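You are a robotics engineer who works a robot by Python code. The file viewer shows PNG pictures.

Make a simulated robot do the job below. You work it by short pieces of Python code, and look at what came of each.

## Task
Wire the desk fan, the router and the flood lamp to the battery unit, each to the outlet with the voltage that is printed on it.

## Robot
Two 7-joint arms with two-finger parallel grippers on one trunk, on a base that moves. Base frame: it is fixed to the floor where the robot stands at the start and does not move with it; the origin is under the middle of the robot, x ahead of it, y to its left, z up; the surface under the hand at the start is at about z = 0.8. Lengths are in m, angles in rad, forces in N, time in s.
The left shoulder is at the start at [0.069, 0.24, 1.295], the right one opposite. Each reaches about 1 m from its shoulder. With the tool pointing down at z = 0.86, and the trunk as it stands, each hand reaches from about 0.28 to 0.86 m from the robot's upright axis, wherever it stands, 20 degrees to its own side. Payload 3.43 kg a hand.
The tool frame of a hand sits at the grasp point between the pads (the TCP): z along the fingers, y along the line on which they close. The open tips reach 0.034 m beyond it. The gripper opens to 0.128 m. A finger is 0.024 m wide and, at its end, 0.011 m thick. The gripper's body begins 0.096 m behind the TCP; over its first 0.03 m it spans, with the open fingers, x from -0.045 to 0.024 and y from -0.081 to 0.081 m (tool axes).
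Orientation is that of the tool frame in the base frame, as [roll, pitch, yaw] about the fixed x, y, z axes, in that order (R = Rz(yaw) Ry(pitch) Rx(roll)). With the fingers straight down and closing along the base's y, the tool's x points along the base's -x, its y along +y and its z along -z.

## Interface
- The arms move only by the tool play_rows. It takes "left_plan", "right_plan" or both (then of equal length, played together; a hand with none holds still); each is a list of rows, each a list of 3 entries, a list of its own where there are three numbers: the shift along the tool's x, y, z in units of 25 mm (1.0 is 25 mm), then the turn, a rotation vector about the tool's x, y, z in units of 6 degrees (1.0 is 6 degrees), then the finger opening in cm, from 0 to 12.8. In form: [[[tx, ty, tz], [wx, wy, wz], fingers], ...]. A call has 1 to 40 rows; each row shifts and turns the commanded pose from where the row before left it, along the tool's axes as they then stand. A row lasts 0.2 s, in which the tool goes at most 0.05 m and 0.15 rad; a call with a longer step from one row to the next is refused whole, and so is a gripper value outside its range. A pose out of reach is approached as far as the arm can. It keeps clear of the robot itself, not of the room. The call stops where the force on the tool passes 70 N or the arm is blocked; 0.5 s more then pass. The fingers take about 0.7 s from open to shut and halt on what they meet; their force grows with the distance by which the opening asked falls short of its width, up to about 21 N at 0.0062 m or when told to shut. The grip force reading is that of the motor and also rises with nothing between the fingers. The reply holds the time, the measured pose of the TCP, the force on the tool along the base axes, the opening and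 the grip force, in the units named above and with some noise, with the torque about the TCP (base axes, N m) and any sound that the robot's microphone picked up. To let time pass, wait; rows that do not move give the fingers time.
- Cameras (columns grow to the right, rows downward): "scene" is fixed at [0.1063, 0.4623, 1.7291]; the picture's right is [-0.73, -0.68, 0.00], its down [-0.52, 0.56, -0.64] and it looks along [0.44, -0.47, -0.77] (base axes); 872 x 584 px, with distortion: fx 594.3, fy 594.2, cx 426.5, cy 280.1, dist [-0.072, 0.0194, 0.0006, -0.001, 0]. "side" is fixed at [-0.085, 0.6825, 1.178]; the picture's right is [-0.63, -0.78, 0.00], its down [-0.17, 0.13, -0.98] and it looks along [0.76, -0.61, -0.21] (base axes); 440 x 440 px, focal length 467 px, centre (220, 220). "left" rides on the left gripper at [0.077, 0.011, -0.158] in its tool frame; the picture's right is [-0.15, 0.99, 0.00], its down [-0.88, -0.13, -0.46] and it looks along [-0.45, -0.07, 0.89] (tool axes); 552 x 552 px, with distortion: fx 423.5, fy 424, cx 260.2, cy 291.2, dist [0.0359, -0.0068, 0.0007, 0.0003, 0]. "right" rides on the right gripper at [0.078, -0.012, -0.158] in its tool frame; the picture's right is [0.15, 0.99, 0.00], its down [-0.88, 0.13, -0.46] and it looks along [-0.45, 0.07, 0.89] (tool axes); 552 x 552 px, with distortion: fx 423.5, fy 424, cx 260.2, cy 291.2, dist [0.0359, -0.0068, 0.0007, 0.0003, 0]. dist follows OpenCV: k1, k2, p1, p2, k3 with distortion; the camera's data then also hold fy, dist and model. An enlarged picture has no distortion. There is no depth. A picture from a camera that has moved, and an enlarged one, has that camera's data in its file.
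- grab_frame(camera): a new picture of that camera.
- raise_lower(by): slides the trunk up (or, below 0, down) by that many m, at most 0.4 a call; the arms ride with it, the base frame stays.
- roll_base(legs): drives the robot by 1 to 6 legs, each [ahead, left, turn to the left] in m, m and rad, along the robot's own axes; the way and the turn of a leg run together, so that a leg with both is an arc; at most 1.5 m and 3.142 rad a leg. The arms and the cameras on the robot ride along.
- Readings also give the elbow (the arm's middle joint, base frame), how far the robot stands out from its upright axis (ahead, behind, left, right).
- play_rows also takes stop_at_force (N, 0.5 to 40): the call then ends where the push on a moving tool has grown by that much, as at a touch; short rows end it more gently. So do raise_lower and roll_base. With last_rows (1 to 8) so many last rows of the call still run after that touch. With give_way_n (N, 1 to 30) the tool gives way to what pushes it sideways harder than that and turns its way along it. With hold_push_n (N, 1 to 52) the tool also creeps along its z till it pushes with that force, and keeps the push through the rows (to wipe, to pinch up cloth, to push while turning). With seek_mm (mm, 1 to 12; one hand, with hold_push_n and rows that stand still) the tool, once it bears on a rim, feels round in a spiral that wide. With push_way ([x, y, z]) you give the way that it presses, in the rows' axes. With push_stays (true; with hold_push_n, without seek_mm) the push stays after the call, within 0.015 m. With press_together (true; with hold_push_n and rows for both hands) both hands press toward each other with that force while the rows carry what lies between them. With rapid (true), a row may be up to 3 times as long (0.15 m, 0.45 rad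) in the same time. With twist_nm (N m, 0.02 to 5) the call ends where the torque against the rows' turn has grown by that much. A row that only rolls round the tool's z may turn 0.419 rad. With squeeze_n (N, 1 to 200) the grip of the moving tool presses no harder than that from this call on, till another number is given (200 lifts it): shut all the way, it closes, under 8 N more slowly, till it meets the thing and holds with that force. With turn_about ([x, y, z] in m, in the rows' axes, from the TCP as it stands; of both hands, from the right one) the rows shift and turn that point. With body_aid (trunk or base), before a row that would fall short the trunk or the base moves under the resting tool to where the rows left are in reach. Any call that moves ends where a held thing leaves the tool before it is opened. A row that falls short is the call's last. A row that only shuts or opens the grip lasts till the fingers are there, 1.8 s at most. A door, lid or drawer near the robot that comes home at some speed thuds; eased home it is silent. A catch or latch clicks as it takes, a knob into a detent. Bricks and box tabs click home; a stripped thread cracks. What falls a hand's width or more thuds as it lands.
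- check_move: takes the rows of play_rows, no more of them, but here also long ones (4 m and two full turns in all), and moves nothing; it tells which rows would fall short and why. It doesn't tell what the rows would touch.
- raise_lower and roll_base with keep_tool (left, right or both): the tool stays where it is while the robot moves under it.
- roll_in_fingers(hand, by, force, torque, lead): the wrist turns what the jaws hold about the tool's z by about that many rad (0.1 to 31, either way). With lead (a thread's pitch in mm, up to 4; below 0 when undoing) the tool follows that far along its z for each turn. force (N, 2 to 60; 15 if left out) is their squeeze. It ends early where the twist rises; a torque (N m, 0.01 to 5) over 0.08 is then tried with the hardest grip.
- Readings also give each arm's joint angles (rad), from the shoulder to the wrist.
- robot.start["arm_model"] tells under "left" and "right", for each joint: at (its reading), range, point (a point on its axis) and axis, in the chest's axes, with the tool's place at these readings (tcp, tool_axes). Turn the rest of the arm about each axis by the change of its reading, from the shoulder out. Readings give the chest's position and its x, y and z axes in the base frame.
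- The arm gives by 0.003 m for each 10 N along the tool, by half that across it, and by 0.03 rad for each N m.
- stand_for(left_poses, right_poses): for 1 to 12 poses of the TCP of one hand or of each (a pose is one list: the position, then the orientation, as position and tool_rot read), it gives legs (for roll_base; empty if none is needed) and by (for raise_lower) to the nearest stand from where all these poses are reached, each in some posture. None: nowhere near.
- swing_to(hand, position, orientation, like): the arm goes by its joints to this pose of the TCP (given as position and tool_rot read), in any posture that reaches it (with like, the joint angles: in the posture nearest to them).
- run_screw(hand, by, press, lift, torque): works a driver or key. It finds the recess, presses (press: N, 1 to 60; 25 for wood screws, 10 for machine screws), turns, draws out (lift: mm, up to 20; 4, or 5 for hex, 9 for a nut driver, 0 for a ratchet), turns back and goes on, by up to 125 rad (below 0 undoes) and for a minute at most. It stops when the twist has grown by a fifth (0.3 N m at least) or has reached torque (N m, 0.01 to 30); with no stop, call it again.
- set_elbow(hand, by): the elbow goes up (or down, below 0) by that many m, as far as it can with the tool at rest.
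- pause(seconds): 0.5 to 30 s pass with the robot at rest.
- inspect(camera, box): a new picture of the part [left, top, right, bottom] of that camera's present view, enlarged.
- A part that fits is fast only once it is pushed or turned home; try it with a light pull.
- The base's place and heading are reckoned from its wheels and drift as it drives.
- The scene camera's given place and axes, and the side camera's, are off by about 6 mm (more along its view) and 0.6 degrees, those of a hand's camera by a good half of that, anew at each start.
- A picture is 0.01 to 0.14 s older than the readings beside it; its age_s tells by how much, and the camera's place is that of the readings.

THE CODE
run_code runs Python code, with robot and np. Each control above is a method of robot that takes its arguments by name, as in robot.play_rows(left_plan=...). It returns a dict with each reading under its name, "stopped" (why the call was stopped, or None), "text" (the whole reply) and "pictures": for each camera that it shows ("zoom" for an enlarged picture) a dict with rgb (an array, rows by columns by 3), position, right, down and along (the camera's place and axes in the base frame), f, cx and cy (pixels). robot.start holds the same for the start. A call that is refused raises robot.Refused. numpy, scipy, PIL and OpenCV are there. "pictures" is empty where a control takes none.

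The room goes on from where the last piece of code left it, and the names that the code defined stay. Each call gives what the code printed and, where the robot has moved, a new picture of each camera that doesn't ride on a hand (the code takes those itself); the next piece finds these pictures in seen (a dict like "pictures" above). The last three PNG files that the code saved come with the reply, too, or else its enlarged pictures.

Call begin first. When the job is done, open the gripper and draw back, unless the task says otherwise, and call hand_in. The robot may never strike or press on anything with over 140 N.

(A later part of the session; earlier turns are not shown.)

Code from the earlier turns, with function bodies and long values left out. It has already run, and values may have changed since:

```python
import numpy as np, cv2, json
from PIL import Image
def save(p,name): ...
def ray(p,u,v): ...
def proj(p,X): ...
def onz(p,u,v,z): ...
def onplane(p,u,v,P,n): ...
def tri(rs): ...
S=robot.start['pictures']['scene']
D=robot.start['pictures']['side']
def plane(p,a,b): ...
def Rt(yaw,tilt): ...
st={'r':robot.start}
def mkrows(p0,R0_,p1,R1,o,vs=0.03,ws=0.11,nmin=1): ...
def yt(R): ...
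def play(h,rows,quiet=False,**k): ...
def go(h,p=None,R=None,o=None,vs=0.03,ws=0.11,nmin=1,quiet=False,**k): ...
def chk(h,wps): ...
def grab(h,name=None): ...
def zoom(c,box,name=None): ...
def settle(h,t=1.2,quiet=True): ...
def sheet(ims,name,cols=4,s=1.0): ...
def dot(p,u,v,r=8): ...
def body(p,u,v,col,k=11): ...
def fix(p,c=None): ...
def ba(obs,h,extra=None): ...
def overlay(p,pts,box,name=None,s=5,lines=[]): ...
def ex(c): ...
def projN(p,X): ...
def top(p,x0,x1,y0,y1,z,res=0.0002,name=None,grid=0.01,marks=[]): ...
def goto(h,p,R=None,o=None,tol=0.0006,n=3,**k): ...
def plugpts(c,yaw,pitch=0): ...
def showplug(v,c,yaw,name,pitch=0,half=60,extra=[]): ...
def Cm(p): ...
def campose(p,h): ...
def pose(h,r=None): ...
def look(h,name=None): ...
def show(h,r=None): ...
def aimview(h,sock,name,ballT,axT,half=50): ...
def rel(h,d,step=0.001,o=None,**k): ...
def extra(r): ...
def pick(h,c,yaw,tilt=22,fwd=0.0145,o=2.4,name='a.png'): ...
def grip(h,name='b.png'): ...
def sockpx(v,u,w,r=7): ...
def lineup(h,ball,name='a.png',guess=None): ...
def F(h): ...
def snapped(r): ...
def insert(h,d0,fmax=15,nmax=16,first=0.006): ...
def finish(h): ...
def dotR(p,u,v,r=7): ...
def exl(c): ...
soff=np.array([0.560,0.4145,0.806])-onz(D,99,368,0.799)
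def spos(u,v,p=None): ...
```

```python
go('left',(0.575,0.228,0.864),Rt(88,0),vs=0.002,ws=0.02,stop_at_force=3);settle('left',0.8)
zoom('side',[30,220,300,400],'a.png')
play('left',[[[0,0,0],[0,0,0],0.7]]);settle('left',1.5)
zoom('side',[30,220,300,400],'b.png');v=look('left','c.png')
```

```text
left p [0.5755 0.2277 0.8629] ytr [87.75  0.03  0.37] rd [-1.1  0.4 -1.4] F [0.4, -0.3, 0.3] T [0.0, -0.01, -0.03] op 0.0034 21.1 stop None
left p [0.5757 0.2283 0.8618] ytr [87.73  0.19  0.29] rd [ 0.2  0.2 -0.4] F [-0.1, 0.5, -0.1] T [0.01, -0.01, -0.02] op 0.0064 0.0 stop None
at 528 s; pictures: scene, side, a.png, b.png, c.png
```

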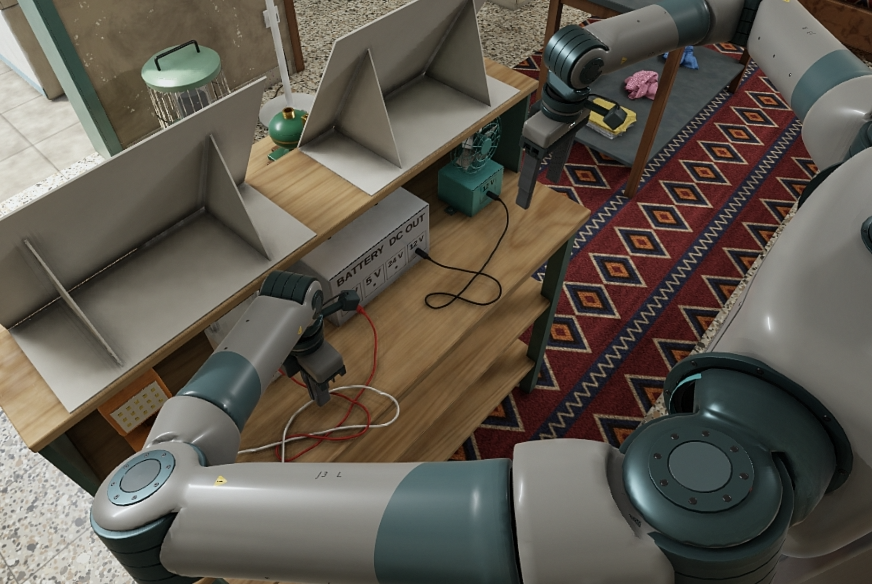

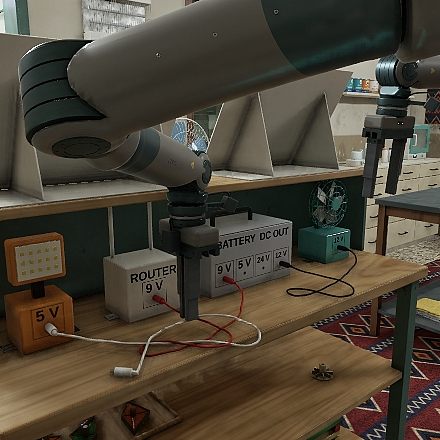

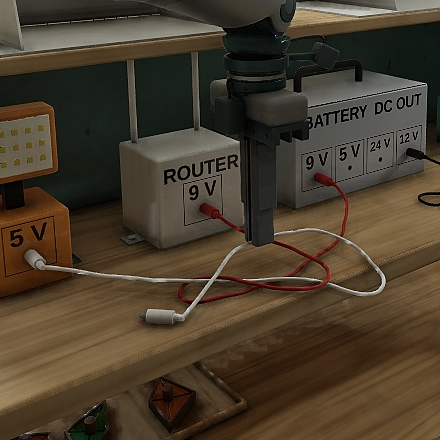

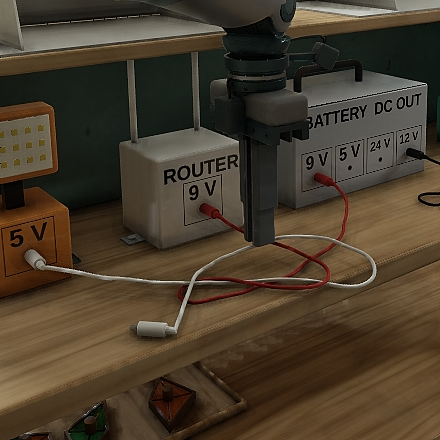

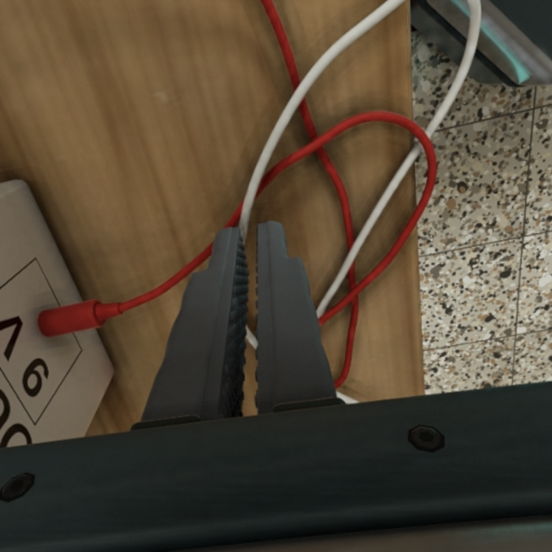

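```python
rel('left',[0,0,0.04],step=0.008)
go('left',(0.52,0.38,0.90),Rt(45,22),o=6);settle('left',1.0)
va=look('left','a.png')
top(fix(va),0.47,0.60,0.31,0.46,0.8062,res=0.0002,name='b.png',grid=0.01);
```

```text
left p [0.575  0.2273 0.9022] ytr [87.65  0.18  0.35] rd [0.6 0.6 0.2] F [-0.4, -1.1, 0.3] T [-0.01, 0.0, -0.03] op 0.0064 0.1 stop None
left p [0.5195 0.3802 0.8994] ytr [45.28 22.   -0.13] rd [ 0.2  1.7 -0.1] F [-0.4, -0.5, 0.4] T [-0.02, 0.02, -0.01] op 0.0598 0.0 stop None
at 533 s; pictures: scene, side, a.png, b.png
```

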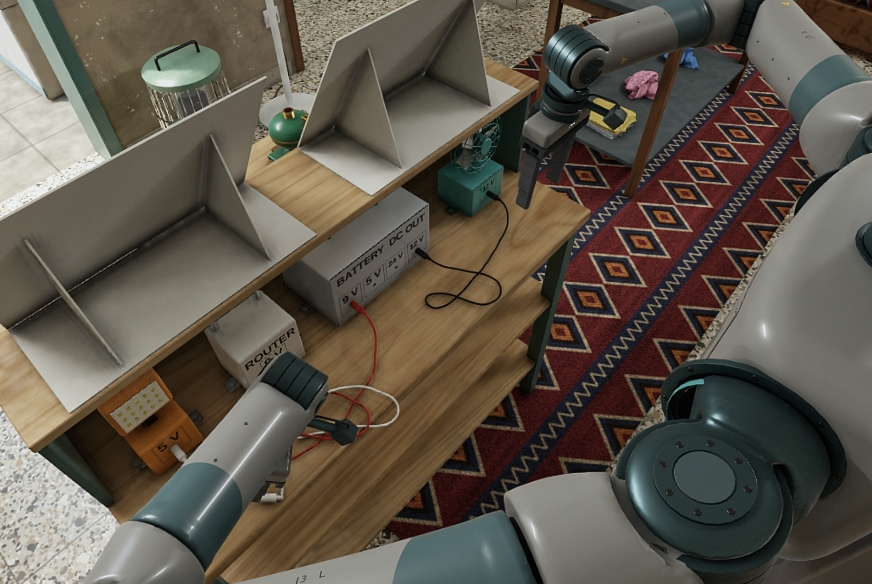

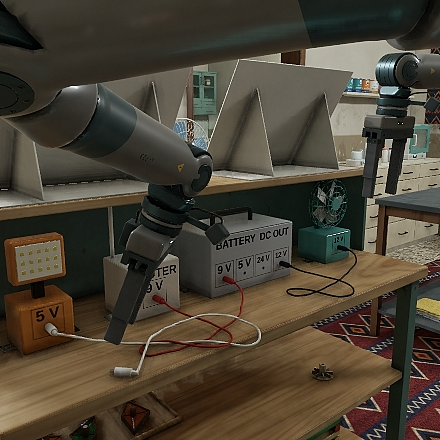

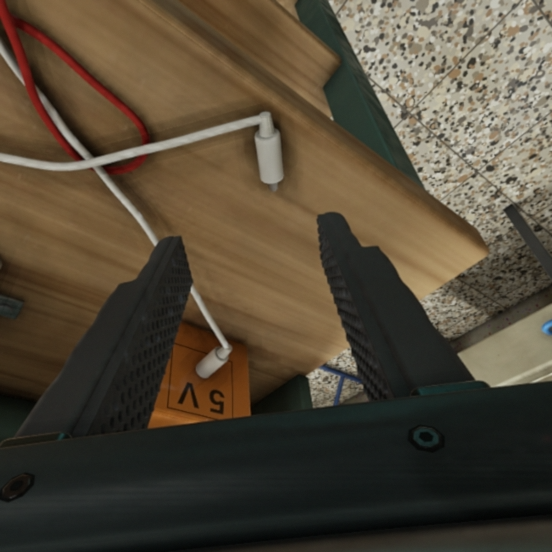

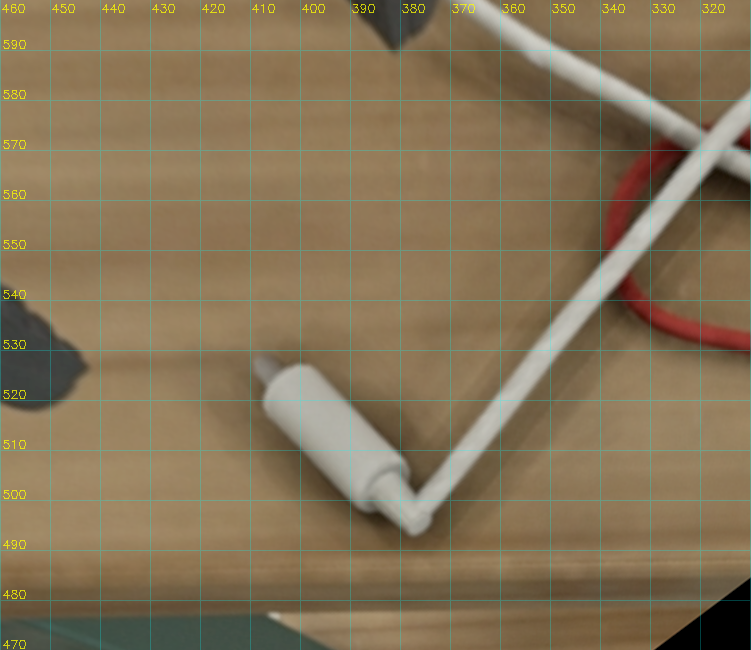

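```python
cW=np.array([0.5125,0.3928,0.8062])
goto('left',(0.5022,0.3825,0.862),Rt(45,22),o=2.0,n=1,vs=0.01)
v=look('left','a.png'); showplug(v,cW,45,'b.png'); zoom('side',[90,330,170,400],'c.png');
```

```text
left p [0.5008 0.3848 0.8609] ytr [44.84 22.18 -0.01] rd [ 1.7  1.3 -0.8] F [0.2, -0.2, -0.8] T [0.0, -0.01, -0.02] op 0.02 0.2 stop None
box [184, 159, 304, 279]
at 537 s; pictures: scene, side, a.png, b.png, c.png
```

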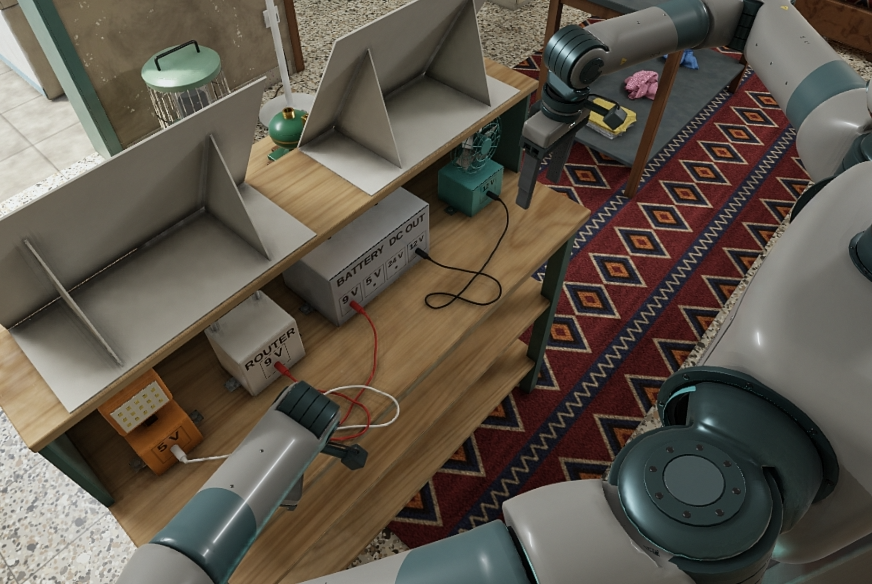

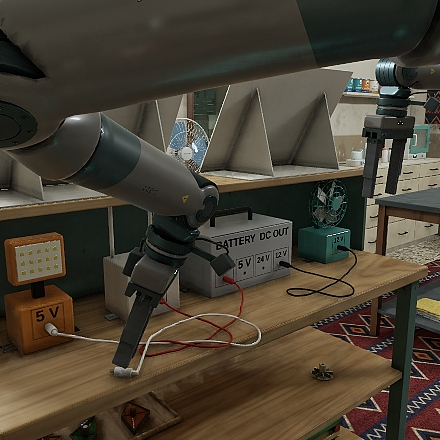

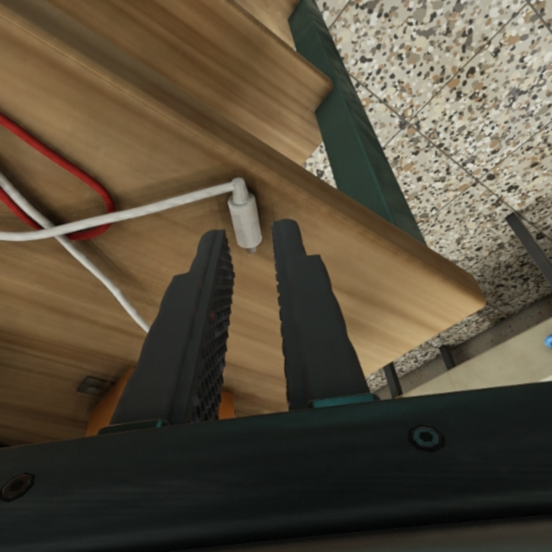

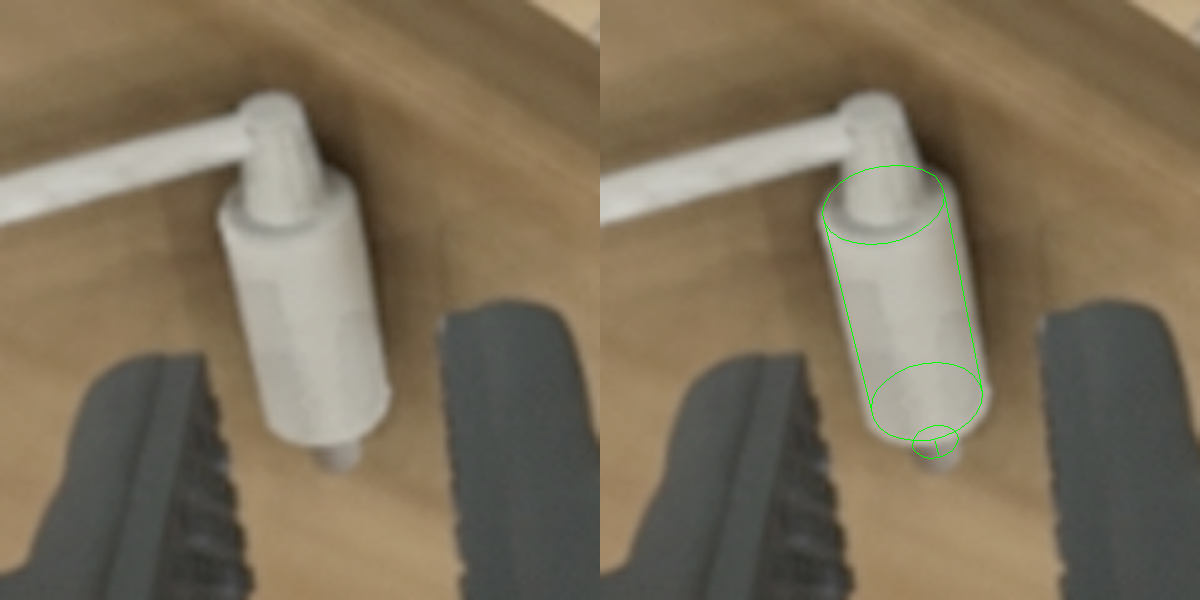

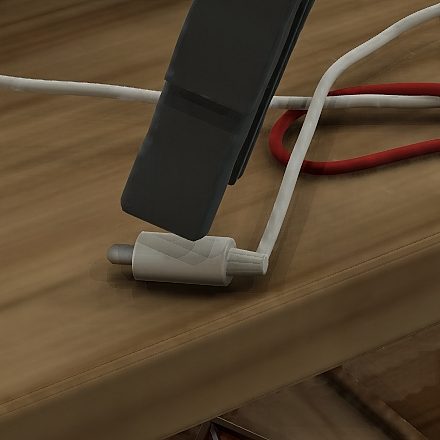

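```python
v=pick('left',(0.5125,0.3931,0.8062),45,fwd=0.0145,o=2.0);zoom('side',[90,330,170,400],'c.png');
```

```text
left p [0.5039 0.3821 0.8469] ytr [45.34 21.7  -0.04] rd [ 0.4  0.4 -1. ] F [-0.2, -0.2, 0.2] T [-0.01, 0.01, 0.01] op 0.02 0.0 stop None
left p [0.502  0.3834 0.8373] ytr [44.84 21.89 -0.03] rd [-0.   1.  -1.3] F [0.8, 1.0, 1.0] T [0.07, 0.01, -0.02] op 0.02 0.1 stop stopped in row 13 (left hand): the force on the tool changed by as much as was asked; the commanded pose now lies on the row's line, as far along as the tool got
left p [0.502  0.3835 0.8373] ytr [44.83 21.9  -0.03] rd [-0.1  0.9 -1.3] F [0.9, 2.3, 1.8] T [0.05, 0.03, -0.02] op 0.0201 0.0 stop None
box [190, 192, 310, 312]
at 543 s; pictures: scene, side, a.png, c.png
```

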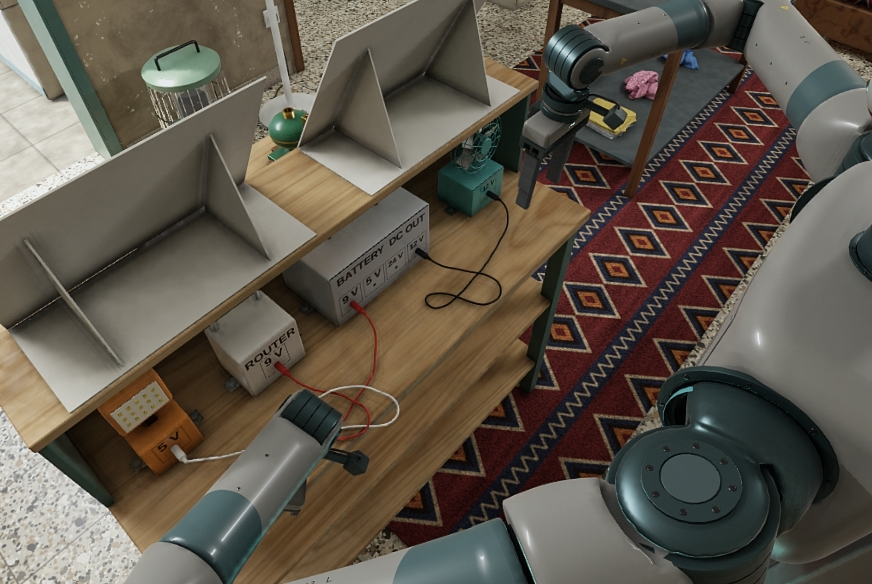

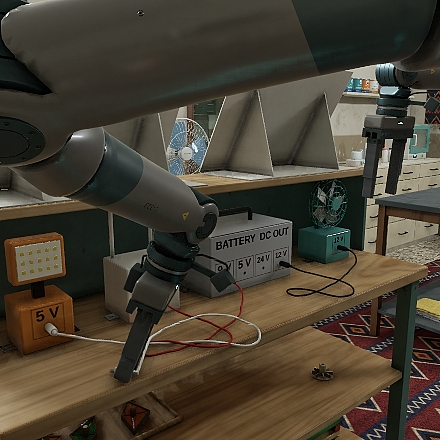

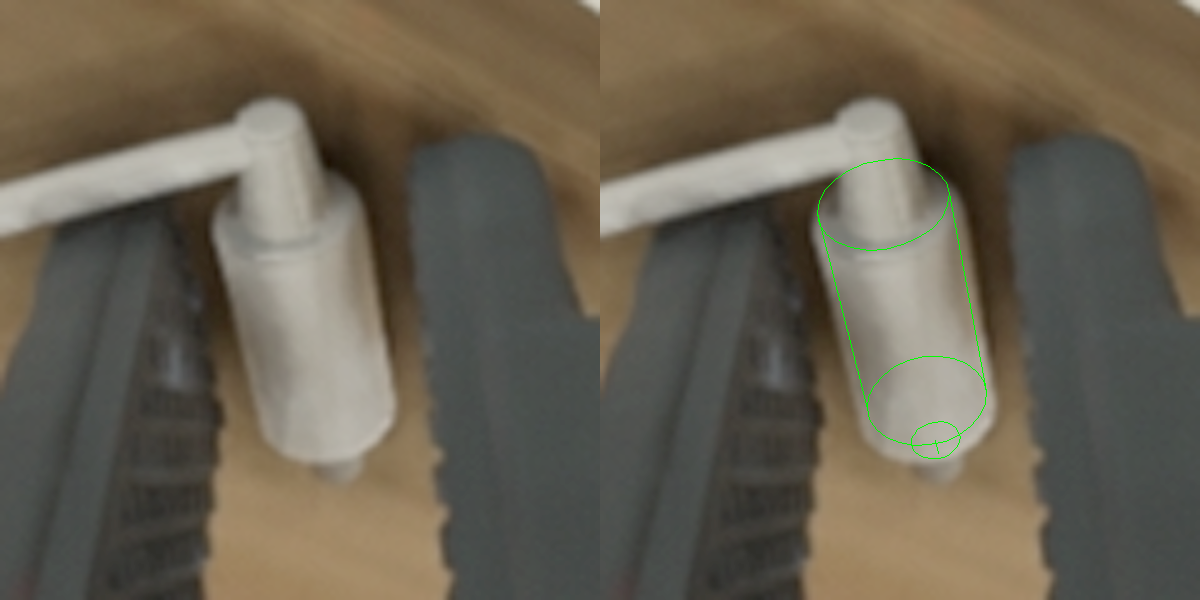

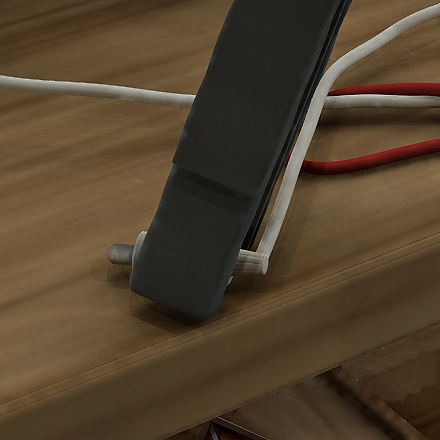

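```python
rel('left',[0.0006,0.0006,0.0005],step=0.0006)
vg=grip('left')
go('right',(0.47,-0.34,1.10),Rt(0,0))
rel('left',[0.004,0,0.03],step=0.005)
chk('left',[((0.58,0.36,0.95),Rt(15,22)),((0.605,0.24,0.99),Rt(0,22)),((0.61,0.10,0.97),Rt(0,22)),((0.61,0.0,0.91),Rt(0,22)),((0.655,0.0,0.87),Rt(0,22))])
go('left',(0.58,0.36,0.95),Rt(15,22),vs=0.008,ws=0.05,stop_at_force=4)
go('left',(0.605,0.24,0.99),Rt(0,22),vs=0.008,ws=0.05,stop_at_force=4);settle('left',0.5,False)
zoom('side',[30,170,320,400],'a.png');v=look('left','c.png')
```

```text
left p [0.5018 0.3843 0.8374] ytr [44.96 21.81  0.02] rd [ 1.1  0.8 -0.1] F [0.2, 1.0, 0.0] T [0.02, -0.01, 0.01] op 0.0201 0.0 stop None
left p [0.5039 0.3845 0.8381] ytr [44.91 21.96 -0.1 ] rd [-0.2  2.1 -0.8] F [0.7, 0.5, 0.7] T [0.01, 0.02, -0.01] op 0.0117 21.1 stop None
left p [0.5039 0.3845 0.8381] ytr [44.9  21.96 -0.09] rd [-0.3  2.  -0.8] F [0.5, 0.4, 1.4] T [-0.01, -0.02, 0.01] op 0.0117 21.1 stop None
right p [ 0.4703 -0.341   1.1022] ytr [-0.03 -0.05  0.14] rd [-0.2  0.7  0.5] F [-0.9, -0.6, -0.7] T [0.02, 0.02, -0.01] op 0.08 0.0 stop None
left p [0.509  0.3854 0.8687] ytr [44.9  22.   -0.06] rd [-2.2  0.6 -3. ] F [-0.7, 0.3, -1.5] T [0.03, 0.0, -0.01] op 0.0117 21.3 stop None
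6 every row is in reach
left p [0.5782 0.3577 0.9494] ytr [15.11 22.03 -0.07] rd [ 0.8  1.7 -2.3] F [0.0, 0.3, -0.3] T [0.02, 0.01, -0.01] op 0.0117 21.4 stop None
left p [0.605  0.2428 0.9902] ytr [ 0.03 21.74  0.22] rd [ 1.   0.1 -1. ] F [-0.4, 0.1, 1.4] T [0.0, -0.01, -0.01] op 0.0117 21.3 stop None
left p [0.605  0.2426 0.9902] ytr [ 0.03 21.74  0.18] rd [ 1.   0.1 -1. ] F [0.1, 0.0, -0.9] T [0.04, -0.02, -0.01] op 0.0117 21.3 stop None
at 560 s; pictures: scene, side, b.png, a.png, c.png
```

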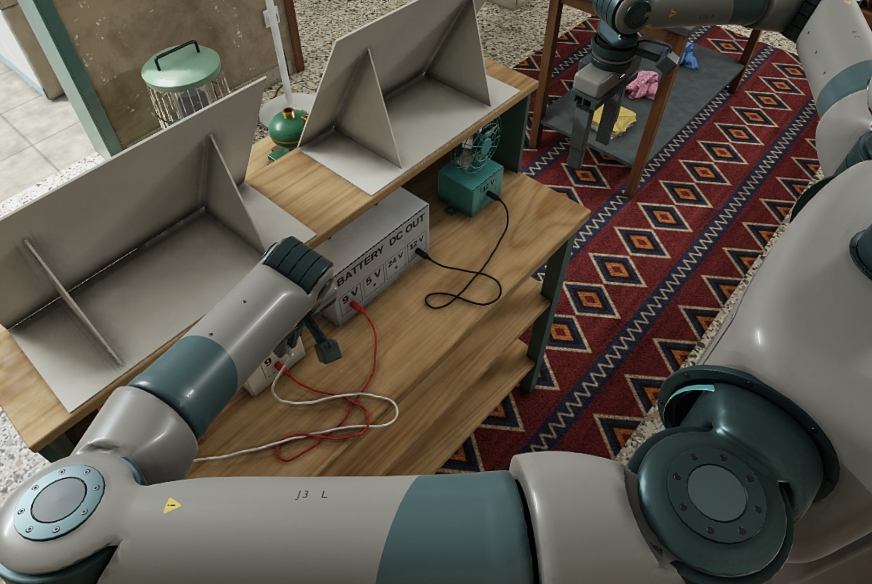

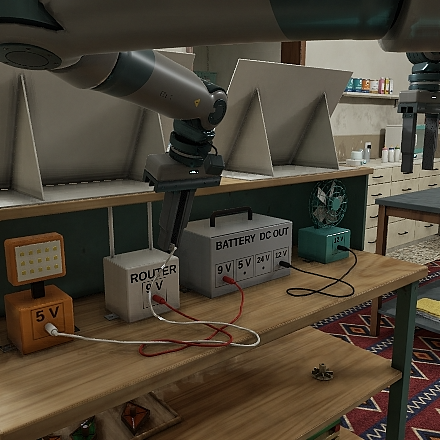

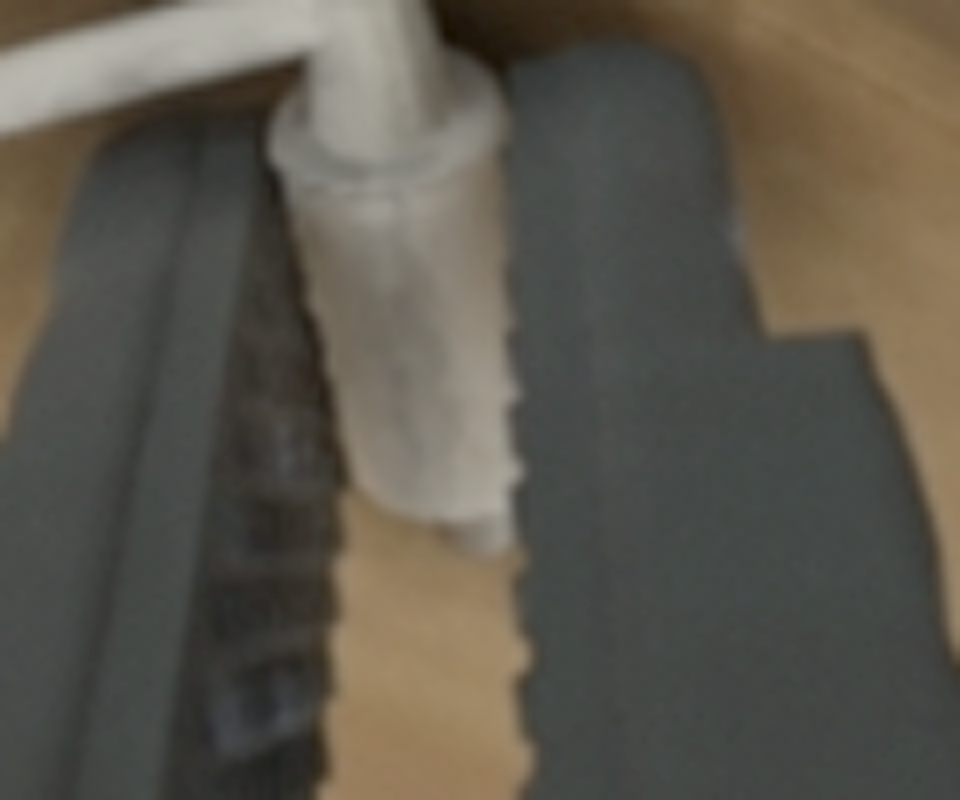

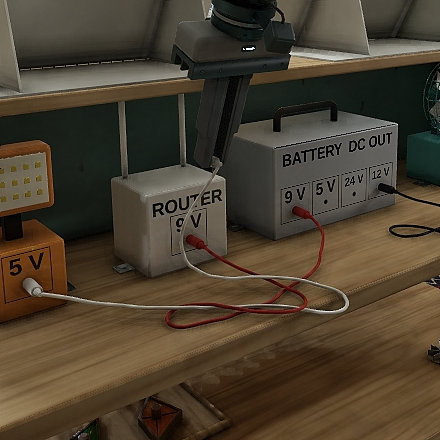

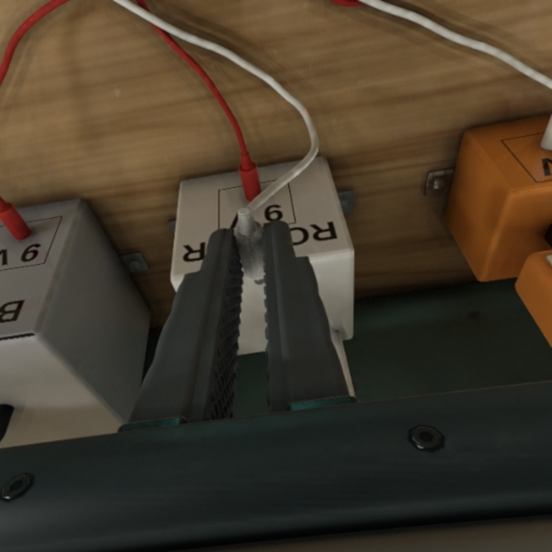

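```python
go('left',(0.605,0.10,0.99),Rt(0,22),vs=0.008,ws=0.05,stop_at_force=4)
go('left',(0.61,0.0,0.94),Rt(0,22),vs=0.008,ws=0.05,stop_at_force=4)
zoom('side',[30,170,330,400],'a.png')
go('left',(0.62,-0.001,0.872),Rt(0.4,22),vs=0.006,ws=0.05,stop_at_force=4);settle('left',0.8,False)
zoom('side',[30,170,330,400],'b.png');v=look('left','c.png');print(st['r']['left_joint angles'])
```

```text
left p [0.6052 0.099  0.9889] ytr [ 0.03 22.17 -0.23] rd [ 1.2  2.  -0.6] F [0.0, 0.7, -0.6] T [-0.03, 0.03, -0.01] op 0.0117 20.8 stop None
left p [ 0.6097 -0.0004  0.9402] ytr [ 0.01 22.03 -0.21] rd [-0.4  1.3 -1.6] F [-0.2, -0.5, -0.3] T [0.01, 0.01, -0.06] op 0.0117 21.6 stop None
left p [ 0.6199 -0.0005  0.8735] ytr [ 0.04 21.97  0.3 ] rd [ 0.8  2.3 -2.1] F [0.6, 0.7, 0.2] T [0.01, -0.02, 0.0] op 0.0117 21.3 stop None
left p [ 0.6198 -0.0006  0.8734] ytr [ 0.04 21.96  0.28] rd [ 0.9  2.3 -2.1] F [0.5, 0.8, 0.1] T [-0.01, -0.04, -0.01] op 0.0117 20.8 stop None
[1.319, 0.258, -1.829, 1.663, -2.251, 1.271, -1.546]
at 576 s; pictures: scene, side, a.png, b.png, c.png
```

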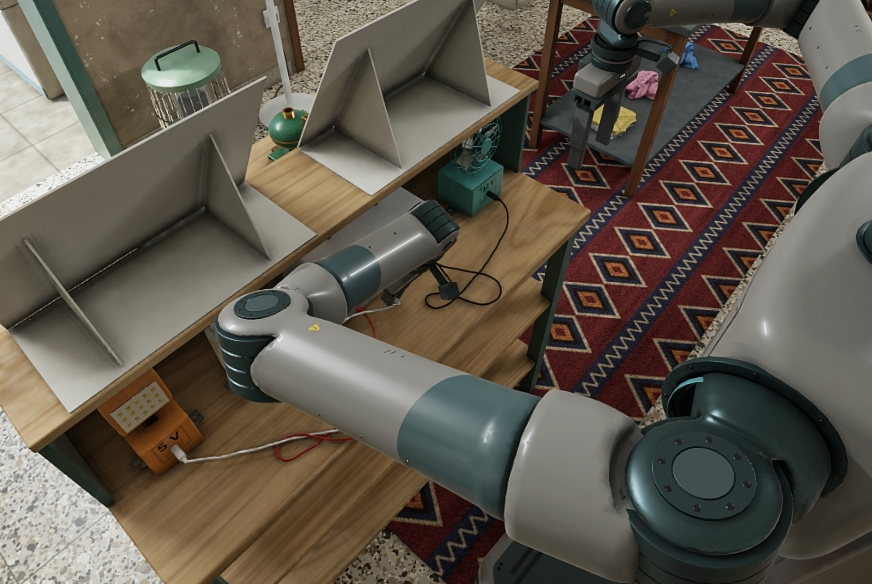

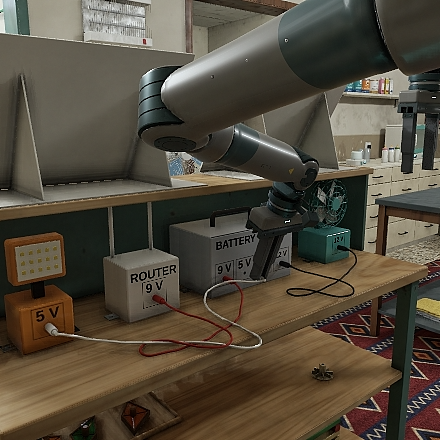

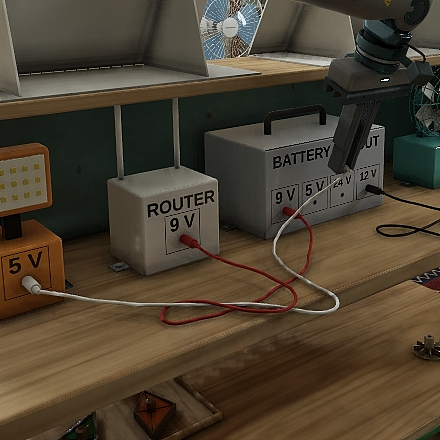

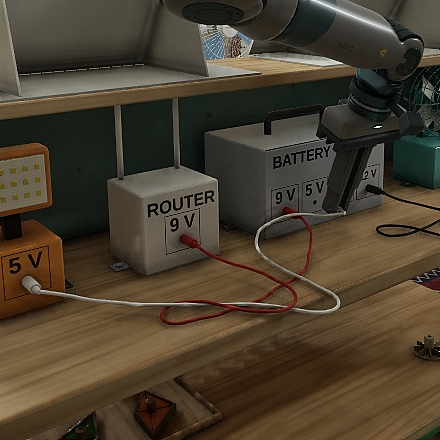

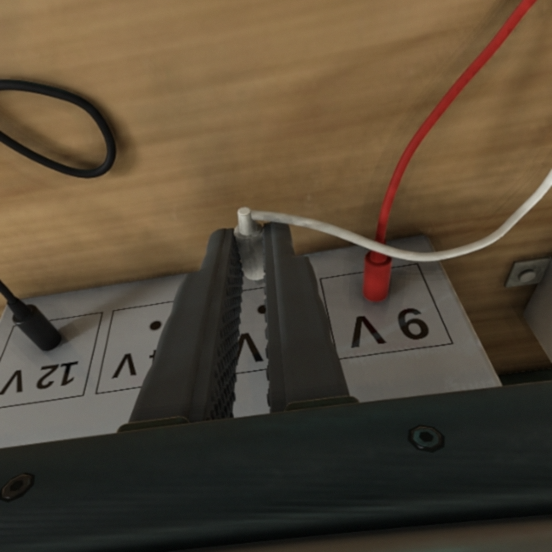

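```python
goto('left',(0.637,-0.0012,0.8703),Rt(0.4,22.0),vs=0.004,n=1,stop_at_force=4)
dy,rows=lineup('left',(258.2,279.2))
```

```text
left p [ 0.6369 -0.0006  0.8697] ytr [ 0.59 21.85  0.08] rd [ 1.6  0.4 -0.5] F [0.5, 0.0, -0.4] T [0.01, 0.0, 0.0] op 0.0117 20.8 stop None
tcp [ 0.6369 -0.0006  0.8697] sock px [260.4423 292.9423] [ 8  8 52] dy mm -0.05 rows beyond ball 13.7
at 580 s; pictures: scene, side, a.png
```

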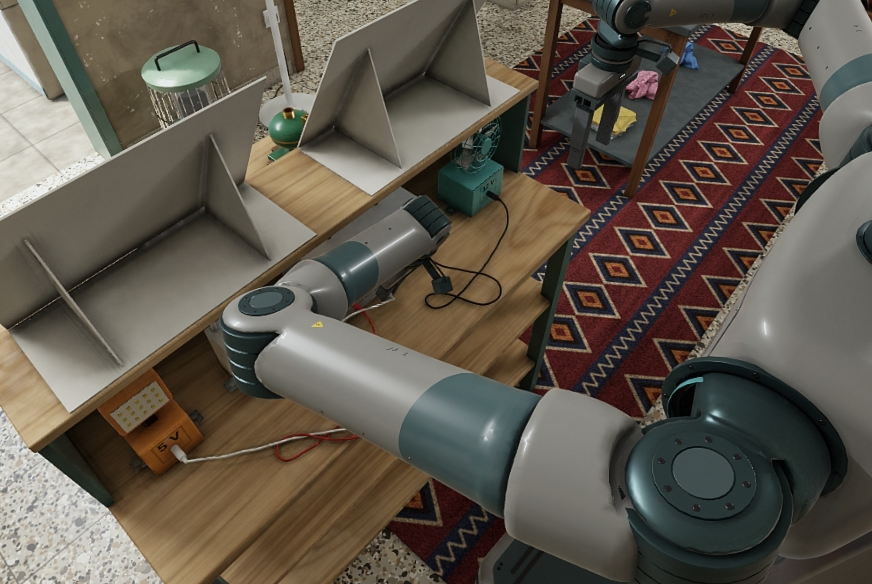

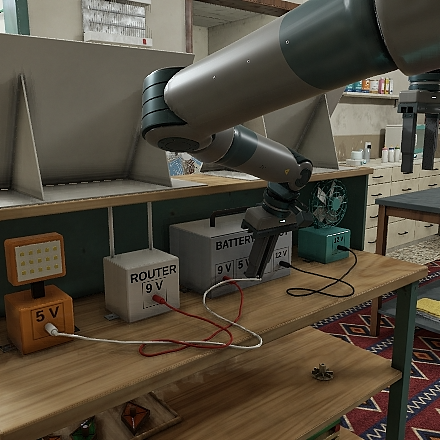

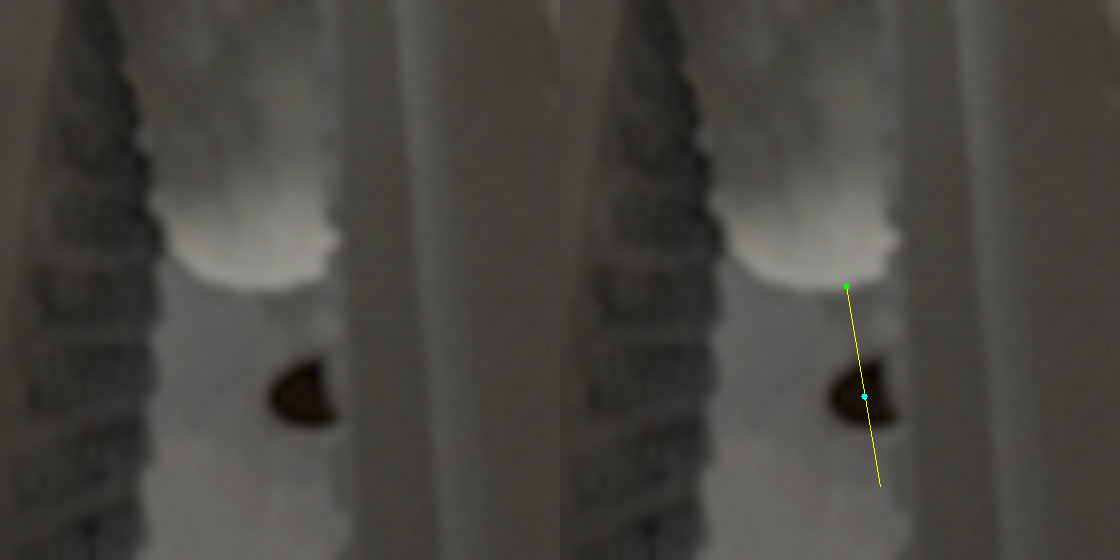

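```python
s=insert('left',[0,0.0007,0.0005],first=0.005);print(s)
v=look('left');overlay(v,[],(200,205,320,325),'a.png',s=6);
```

```text
left p [ 0.6408 -0.0003  0.8708] ytr [ 0.63 21.82  0.01] rd [ 0.7  0.9 -1.1] F [1.2, -0.6, -0.8] T [0.02, 0.0, 0.0] op 0.0117 20.5 stop None
     F [0.2 0.7 0.1] snap False
left p [ 0.6435 -0.0009  0.8706] ytr [ 0.58 21.85  0.06] rd [-0.7  2.1 -2.9] F [0.2, 0.6, -0.2] T [-0.01, 0.01, -0.03] op 0.0117 21.3 stop None
     F [ 0.2 -0.3 -0.4] snap False
left p [0.6445 0.0008 0.8696] ytr [ 0.56 21.64 -0.06] rd [-0.7  1.6 -0.7] F [-3.0, -1.1, 0.7] T [-0.05, 0.05, -0.03] op 0.0117 21.2 stop None
     F [-3.2 -1.3  1.2] snap False
left p [ 0.6456 -0.0011  0.8714] ytr [ 0.62 21.81 -0.01] rd [ 0.2  0.2 -2.1] F [-2.7, 0.2, 2.2] T [0.02, 0.03, 0.01] op 0.0117 20.8 stop None
     F [-4.3  0.5  2.4] snap False
left p [ 0.6467 -0.0017  0.8718] ytr [ 0.42 21.57 -0.12] rd [-0.5  0.9 -2.4] F [-5.0, 0.0, 0.5] T [-0.03, 0.09, -0.03] op 0.0117 20.6 stop None
     F [-5.5  0.2 -0.4] snap False
left p [ 0.648  -0.001   0.8703] ytr [ 0.54 21.53 -0.1 ] rd [-0.3  0.8 -0.5] F [-6.7, -0.4, 2.9] T [-0.01, 0.11, 0.02] op 0.0117 20.8 stop None
     F [-7.2 -0.7  1.7] snap False
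left p [0.6489 0.0002 0.8709] ytr [ 0.57 21.29 -0.03] rd [-0.1  0.3 -1.5] F [-8.9, 1.3, 0.4] T [0.03, 0.23, 0.02] op 0.0117 21.2 stop None
     F [-8.9  0.5  0.4] snap False
left p [ 0.6475 -0.001   0.8708] ytr [ 0.51 21.2   0.03] rd [ 3.1  1.1 -1.8] F [-10.1, 0.6, 1.9] T [0.02, 0.23, -0.02] op 0.0117 20.9 stop None
     F [-9.1  1.1  2.3] snap False
left p [ 0.6512 -0.0014  0.8707] ytr [ 0.53 21.19  0.02] rd [-0.9  1.3 -1.7] F [-7.5, 0.6, 0.5] T [0.0, 0.25, 0.03] op 0.0117 21.3 stop None
     F [-7.8  0.6  0.3] snap True
left p [0.6534 0.0002 0.8707] ytr [ 0.51 21.24  0.07] rd [ 0.4 -1.2 -1. ] F [-7.5, 0.7, 1.4] T [0.05, 0.22, 0.01] op 0.0117 21.1 stop None
     F [-7.7 -0.5  2.4] snap True
left p [ 0.6533 -0.0003  0.8702] ytr [ 0.41 21.16  0.13] rd [ 0.9 -0.7 -0.5] F [-10.5, -0.1, 2.4] T [-0.01, 0.31, -0.01] op 0.0117 20.8 stop None
     F [-10.4   0.    1.1] snap True
left p [ 0.6534 -0.0006  0.871 ] ytr [ 0.41 20.9   0.01] rd [-0.   1.5 -1.6] F [-15.1, 1.1, 1.8] T [0.03, 0.42, 0.02] op 0.0117 21.0 stop None
     F [-14.2   1.    1.2] snap True
True
at 597 s; pictures: scene, side, a.png
```

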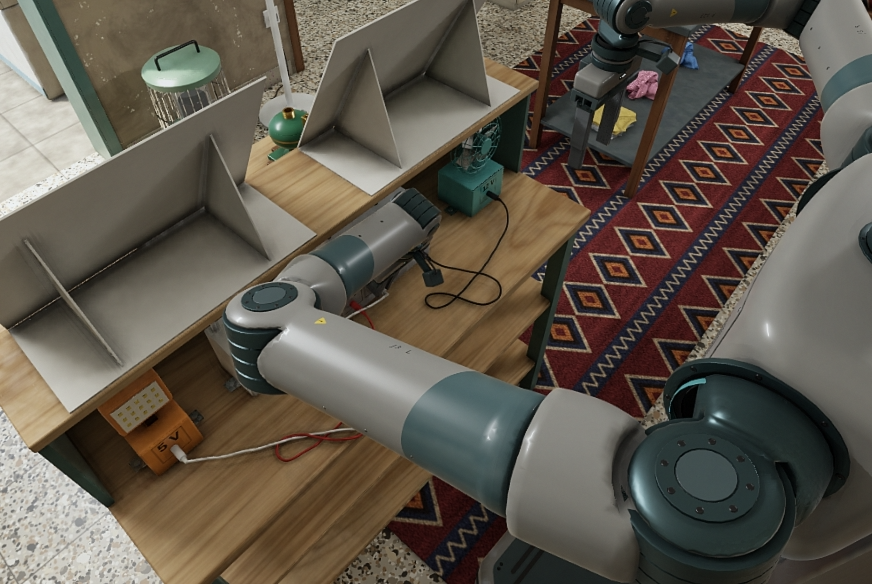

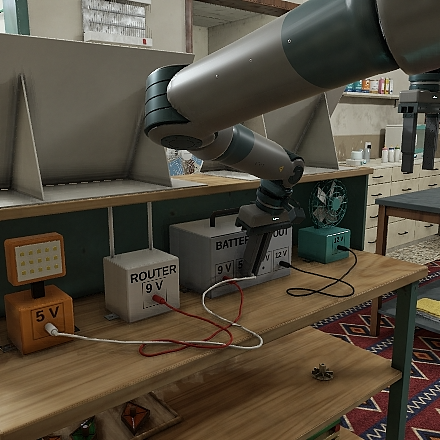

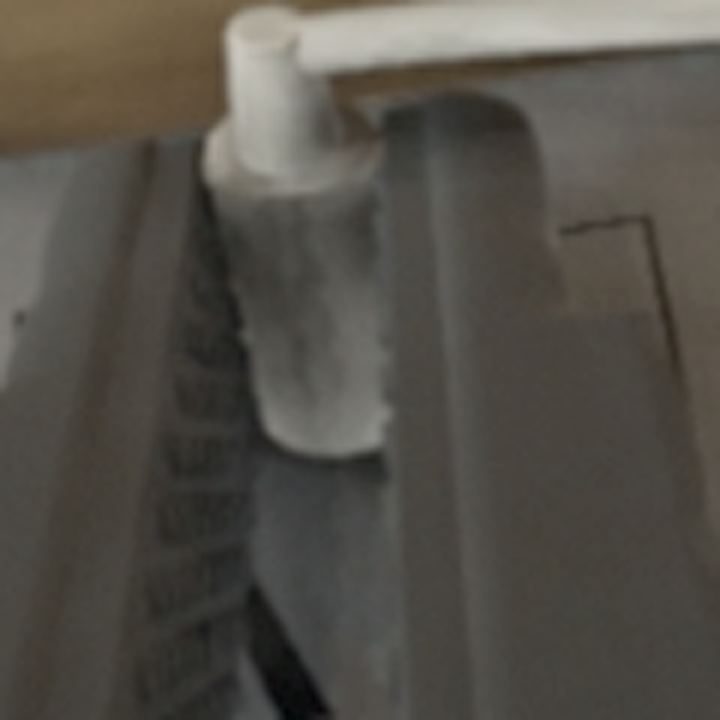

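```python
finish('left')
rel('left',[-0.01,0,0.03],step=0.008)
go('left',(0.58,-0.02,0.95),Rt(0,18),o=12.8,vs=0.015);settle('left',0.8)
look('left','a.png')
go('left',(0.50,0.25,1.05),Rt(0,5),vs=0.025)
go('left',(0.46,0.52,1.19),Rt(0,0),vs=0.025)
play('right',[[[0,0,0],[0,0,0],12.8]])
settle('left',3,False);extra(st['r'])
zoom('side',[205,235,305,305],'b.png');zoom('scene',[120,160,560,500],'c.png');
```

```text
pull [-10.1   0.6   0.3] [ 0.6534 -0.0006  0.871 ]
   pull [-3.4 -0.2 -1.1] [ 0.6521 -0.0013  0.8705]
   pull [-1.2 -1.2 -1.8] [ 0.6525 -0.0006  0.8701]
   pull [ 2.3 -1.3 -0.8] [ 0.6519 -0.0015  0.8713]
   seat [-6.8 -2.6 -0.4] [0.6519 0.0007 0.8714]
left p [0.6519 0.0008 0.8714] ytr [ 0.41 21.59  0.02] rd [ 0.7 -0.2 -2.1] F [-1.6, -2.4, -1.1] T [-0.09, 0.13, -0.06] op 0.0117 21.1 stop None
left p [0.6517 0.0007 0.8705] ytr [ 0.5  21.66 -0.01] rd [-0.   1.2 -0.1] F [0.9, 0.1, -0.4] T [-0.02, 0.0, 0.0] op 0.0238 0.1 stop None
left p [ 0.6418 -0.0012  0.9006] ytr [ 0.46 21.57 -0.09] rd [ 1.2  2.5 -0.7] F [-0.8, -0.8, 0.3] T [0.02, 0.01, 0.01] op 0.0238 0.0 stop None
left p [0.6312 0.0006 0.9301] ytr [ 0.4  21.65  0.04] rd [ 0.2  0.2 -1.2] F [0.6, 0.0, 0.4] T [-0.01, -0.02, 0.03] op 0.0238 0.1 stop None
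left p [ 0.5788 -0.0212  0.9502] ytr [ 0.03 18.33 -0.19] rd [ 0.8  0.3 -1.8] F [-0.7, -0.3, -0.3] T [-0.01, 0.04, -0.02] op 0.1278 0.0 stop None
left p [0.5022 0.2503 1.0509] ytr [-0.22  5.1   0.46] rd [ 0.4  1.  -0. ] F [0.3, 0.2, -0.5] T [0.03, 0.0, 0.02] op 0.1278 0.1 stop None
left p [0.4587 0.5202 1.1886] ytr [-0.21  0.03 -0.33] rd [2.6 2.  0.1] F [0.9, -0.2, 0.2] T [-0.04, 0.0, 0.01] op 0.1278 0.1 stop None
right p [ 0.471  -0.3403  1.1011] ytr [-0.07 -0.03  0.05] rd [-1.  -0.9  2.1] F [0.0, -0.4, -0.4] T [-0.01, 0.04, 0.04] op 0.128 0.0 stop None
left p [0.4605 0.521  1.1893] ytr [-0.03  0.02 -0.23] rd [ 0.5  1.4 -0.1] F [0.0, 0.5, 0.1] T [-0.01, -0.02, -0.01] op 0.1278 0.0 stop None
at 623 s; pictures: scene, side, a.png, b.png, c.png
```

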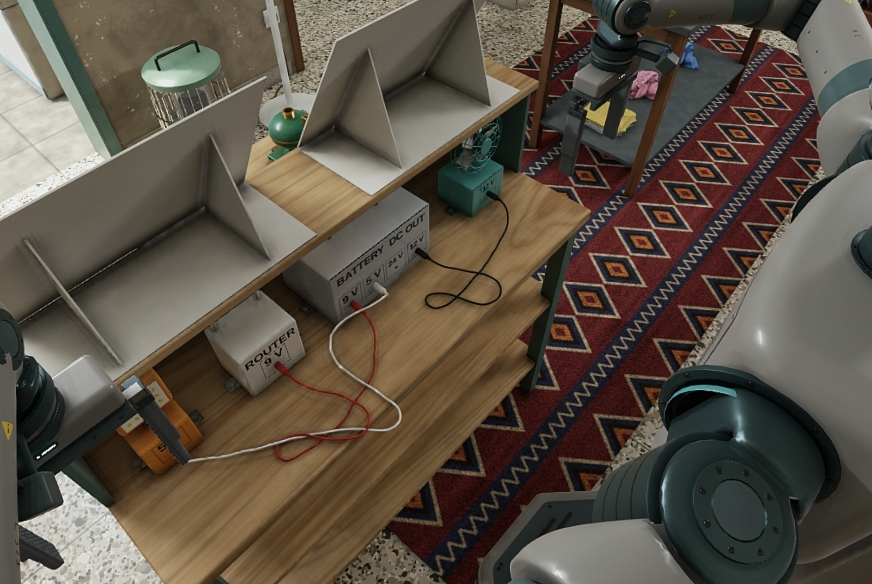

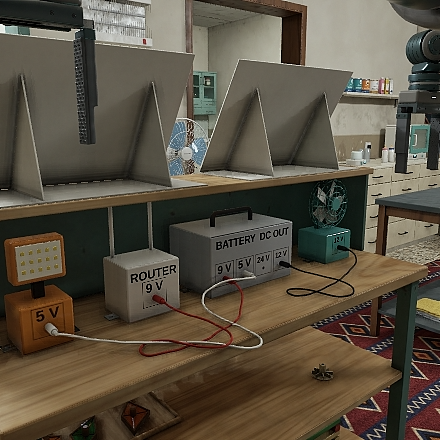

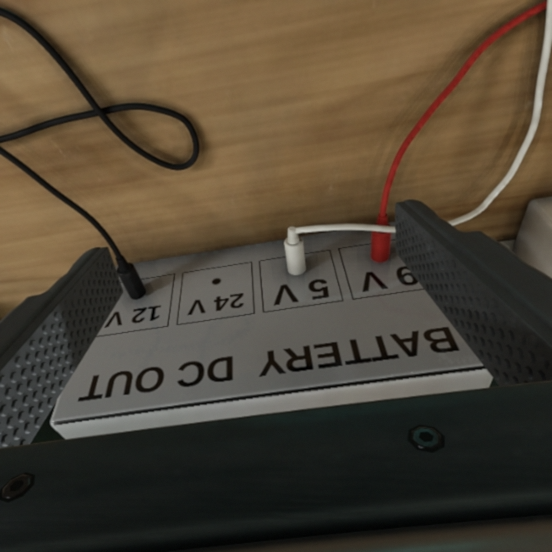

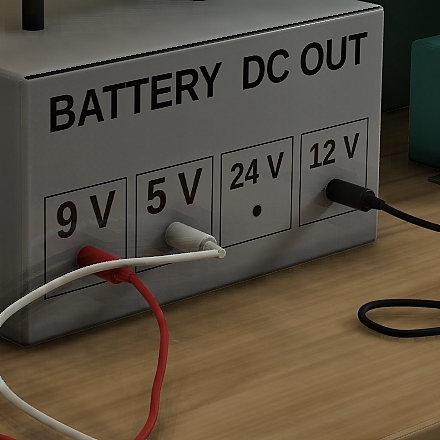

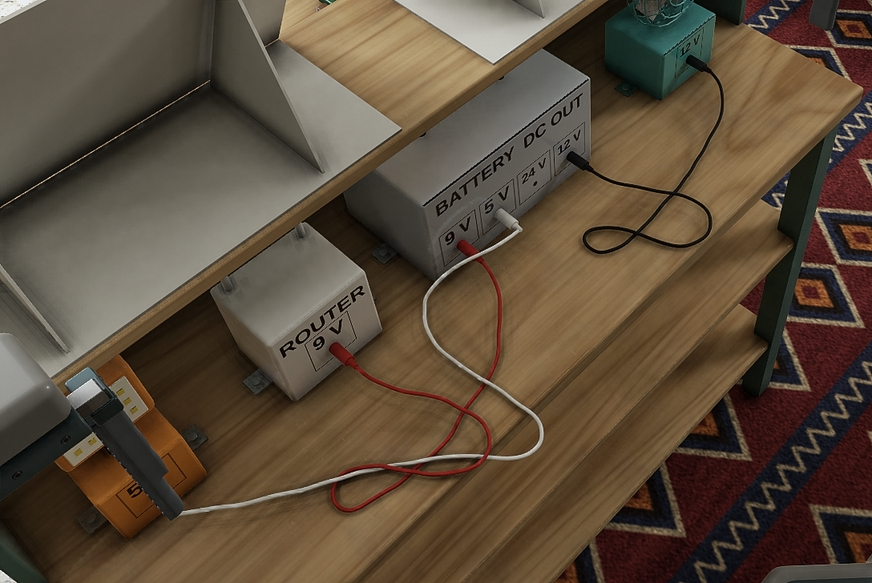

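```python
robot.pause(seconds=5)
zs=[zoom('side',b)['rgb'] for b in ([25,300,85,360],[130,270,190,330],[315,220,375,280],[205,250,265,310],[255,235,315,295])]
zs.append(zoom('side',[60,360,360,440])['rgb'])
sheet([cv2.resize(z,(440,440)) for z in zs],'a.png',3)
s1=grab('side')['rgb'];c1=grab('scene')['rgb']
Image.fromarray(np.hstack([D['rgb'],s1])).save('b.png')
Image.fromarray(np.clip(np.abs(cv2.GaussianBlur(c1,(0,0),1).astype(int)-cv2.GaussianBlur(S['rgb'],(0,0),1))*3,0,255).astype(np.uint8)).save('c.png')
```

```text
at 628 s; pictures: scene, side, a.png, b.png, c.png
```

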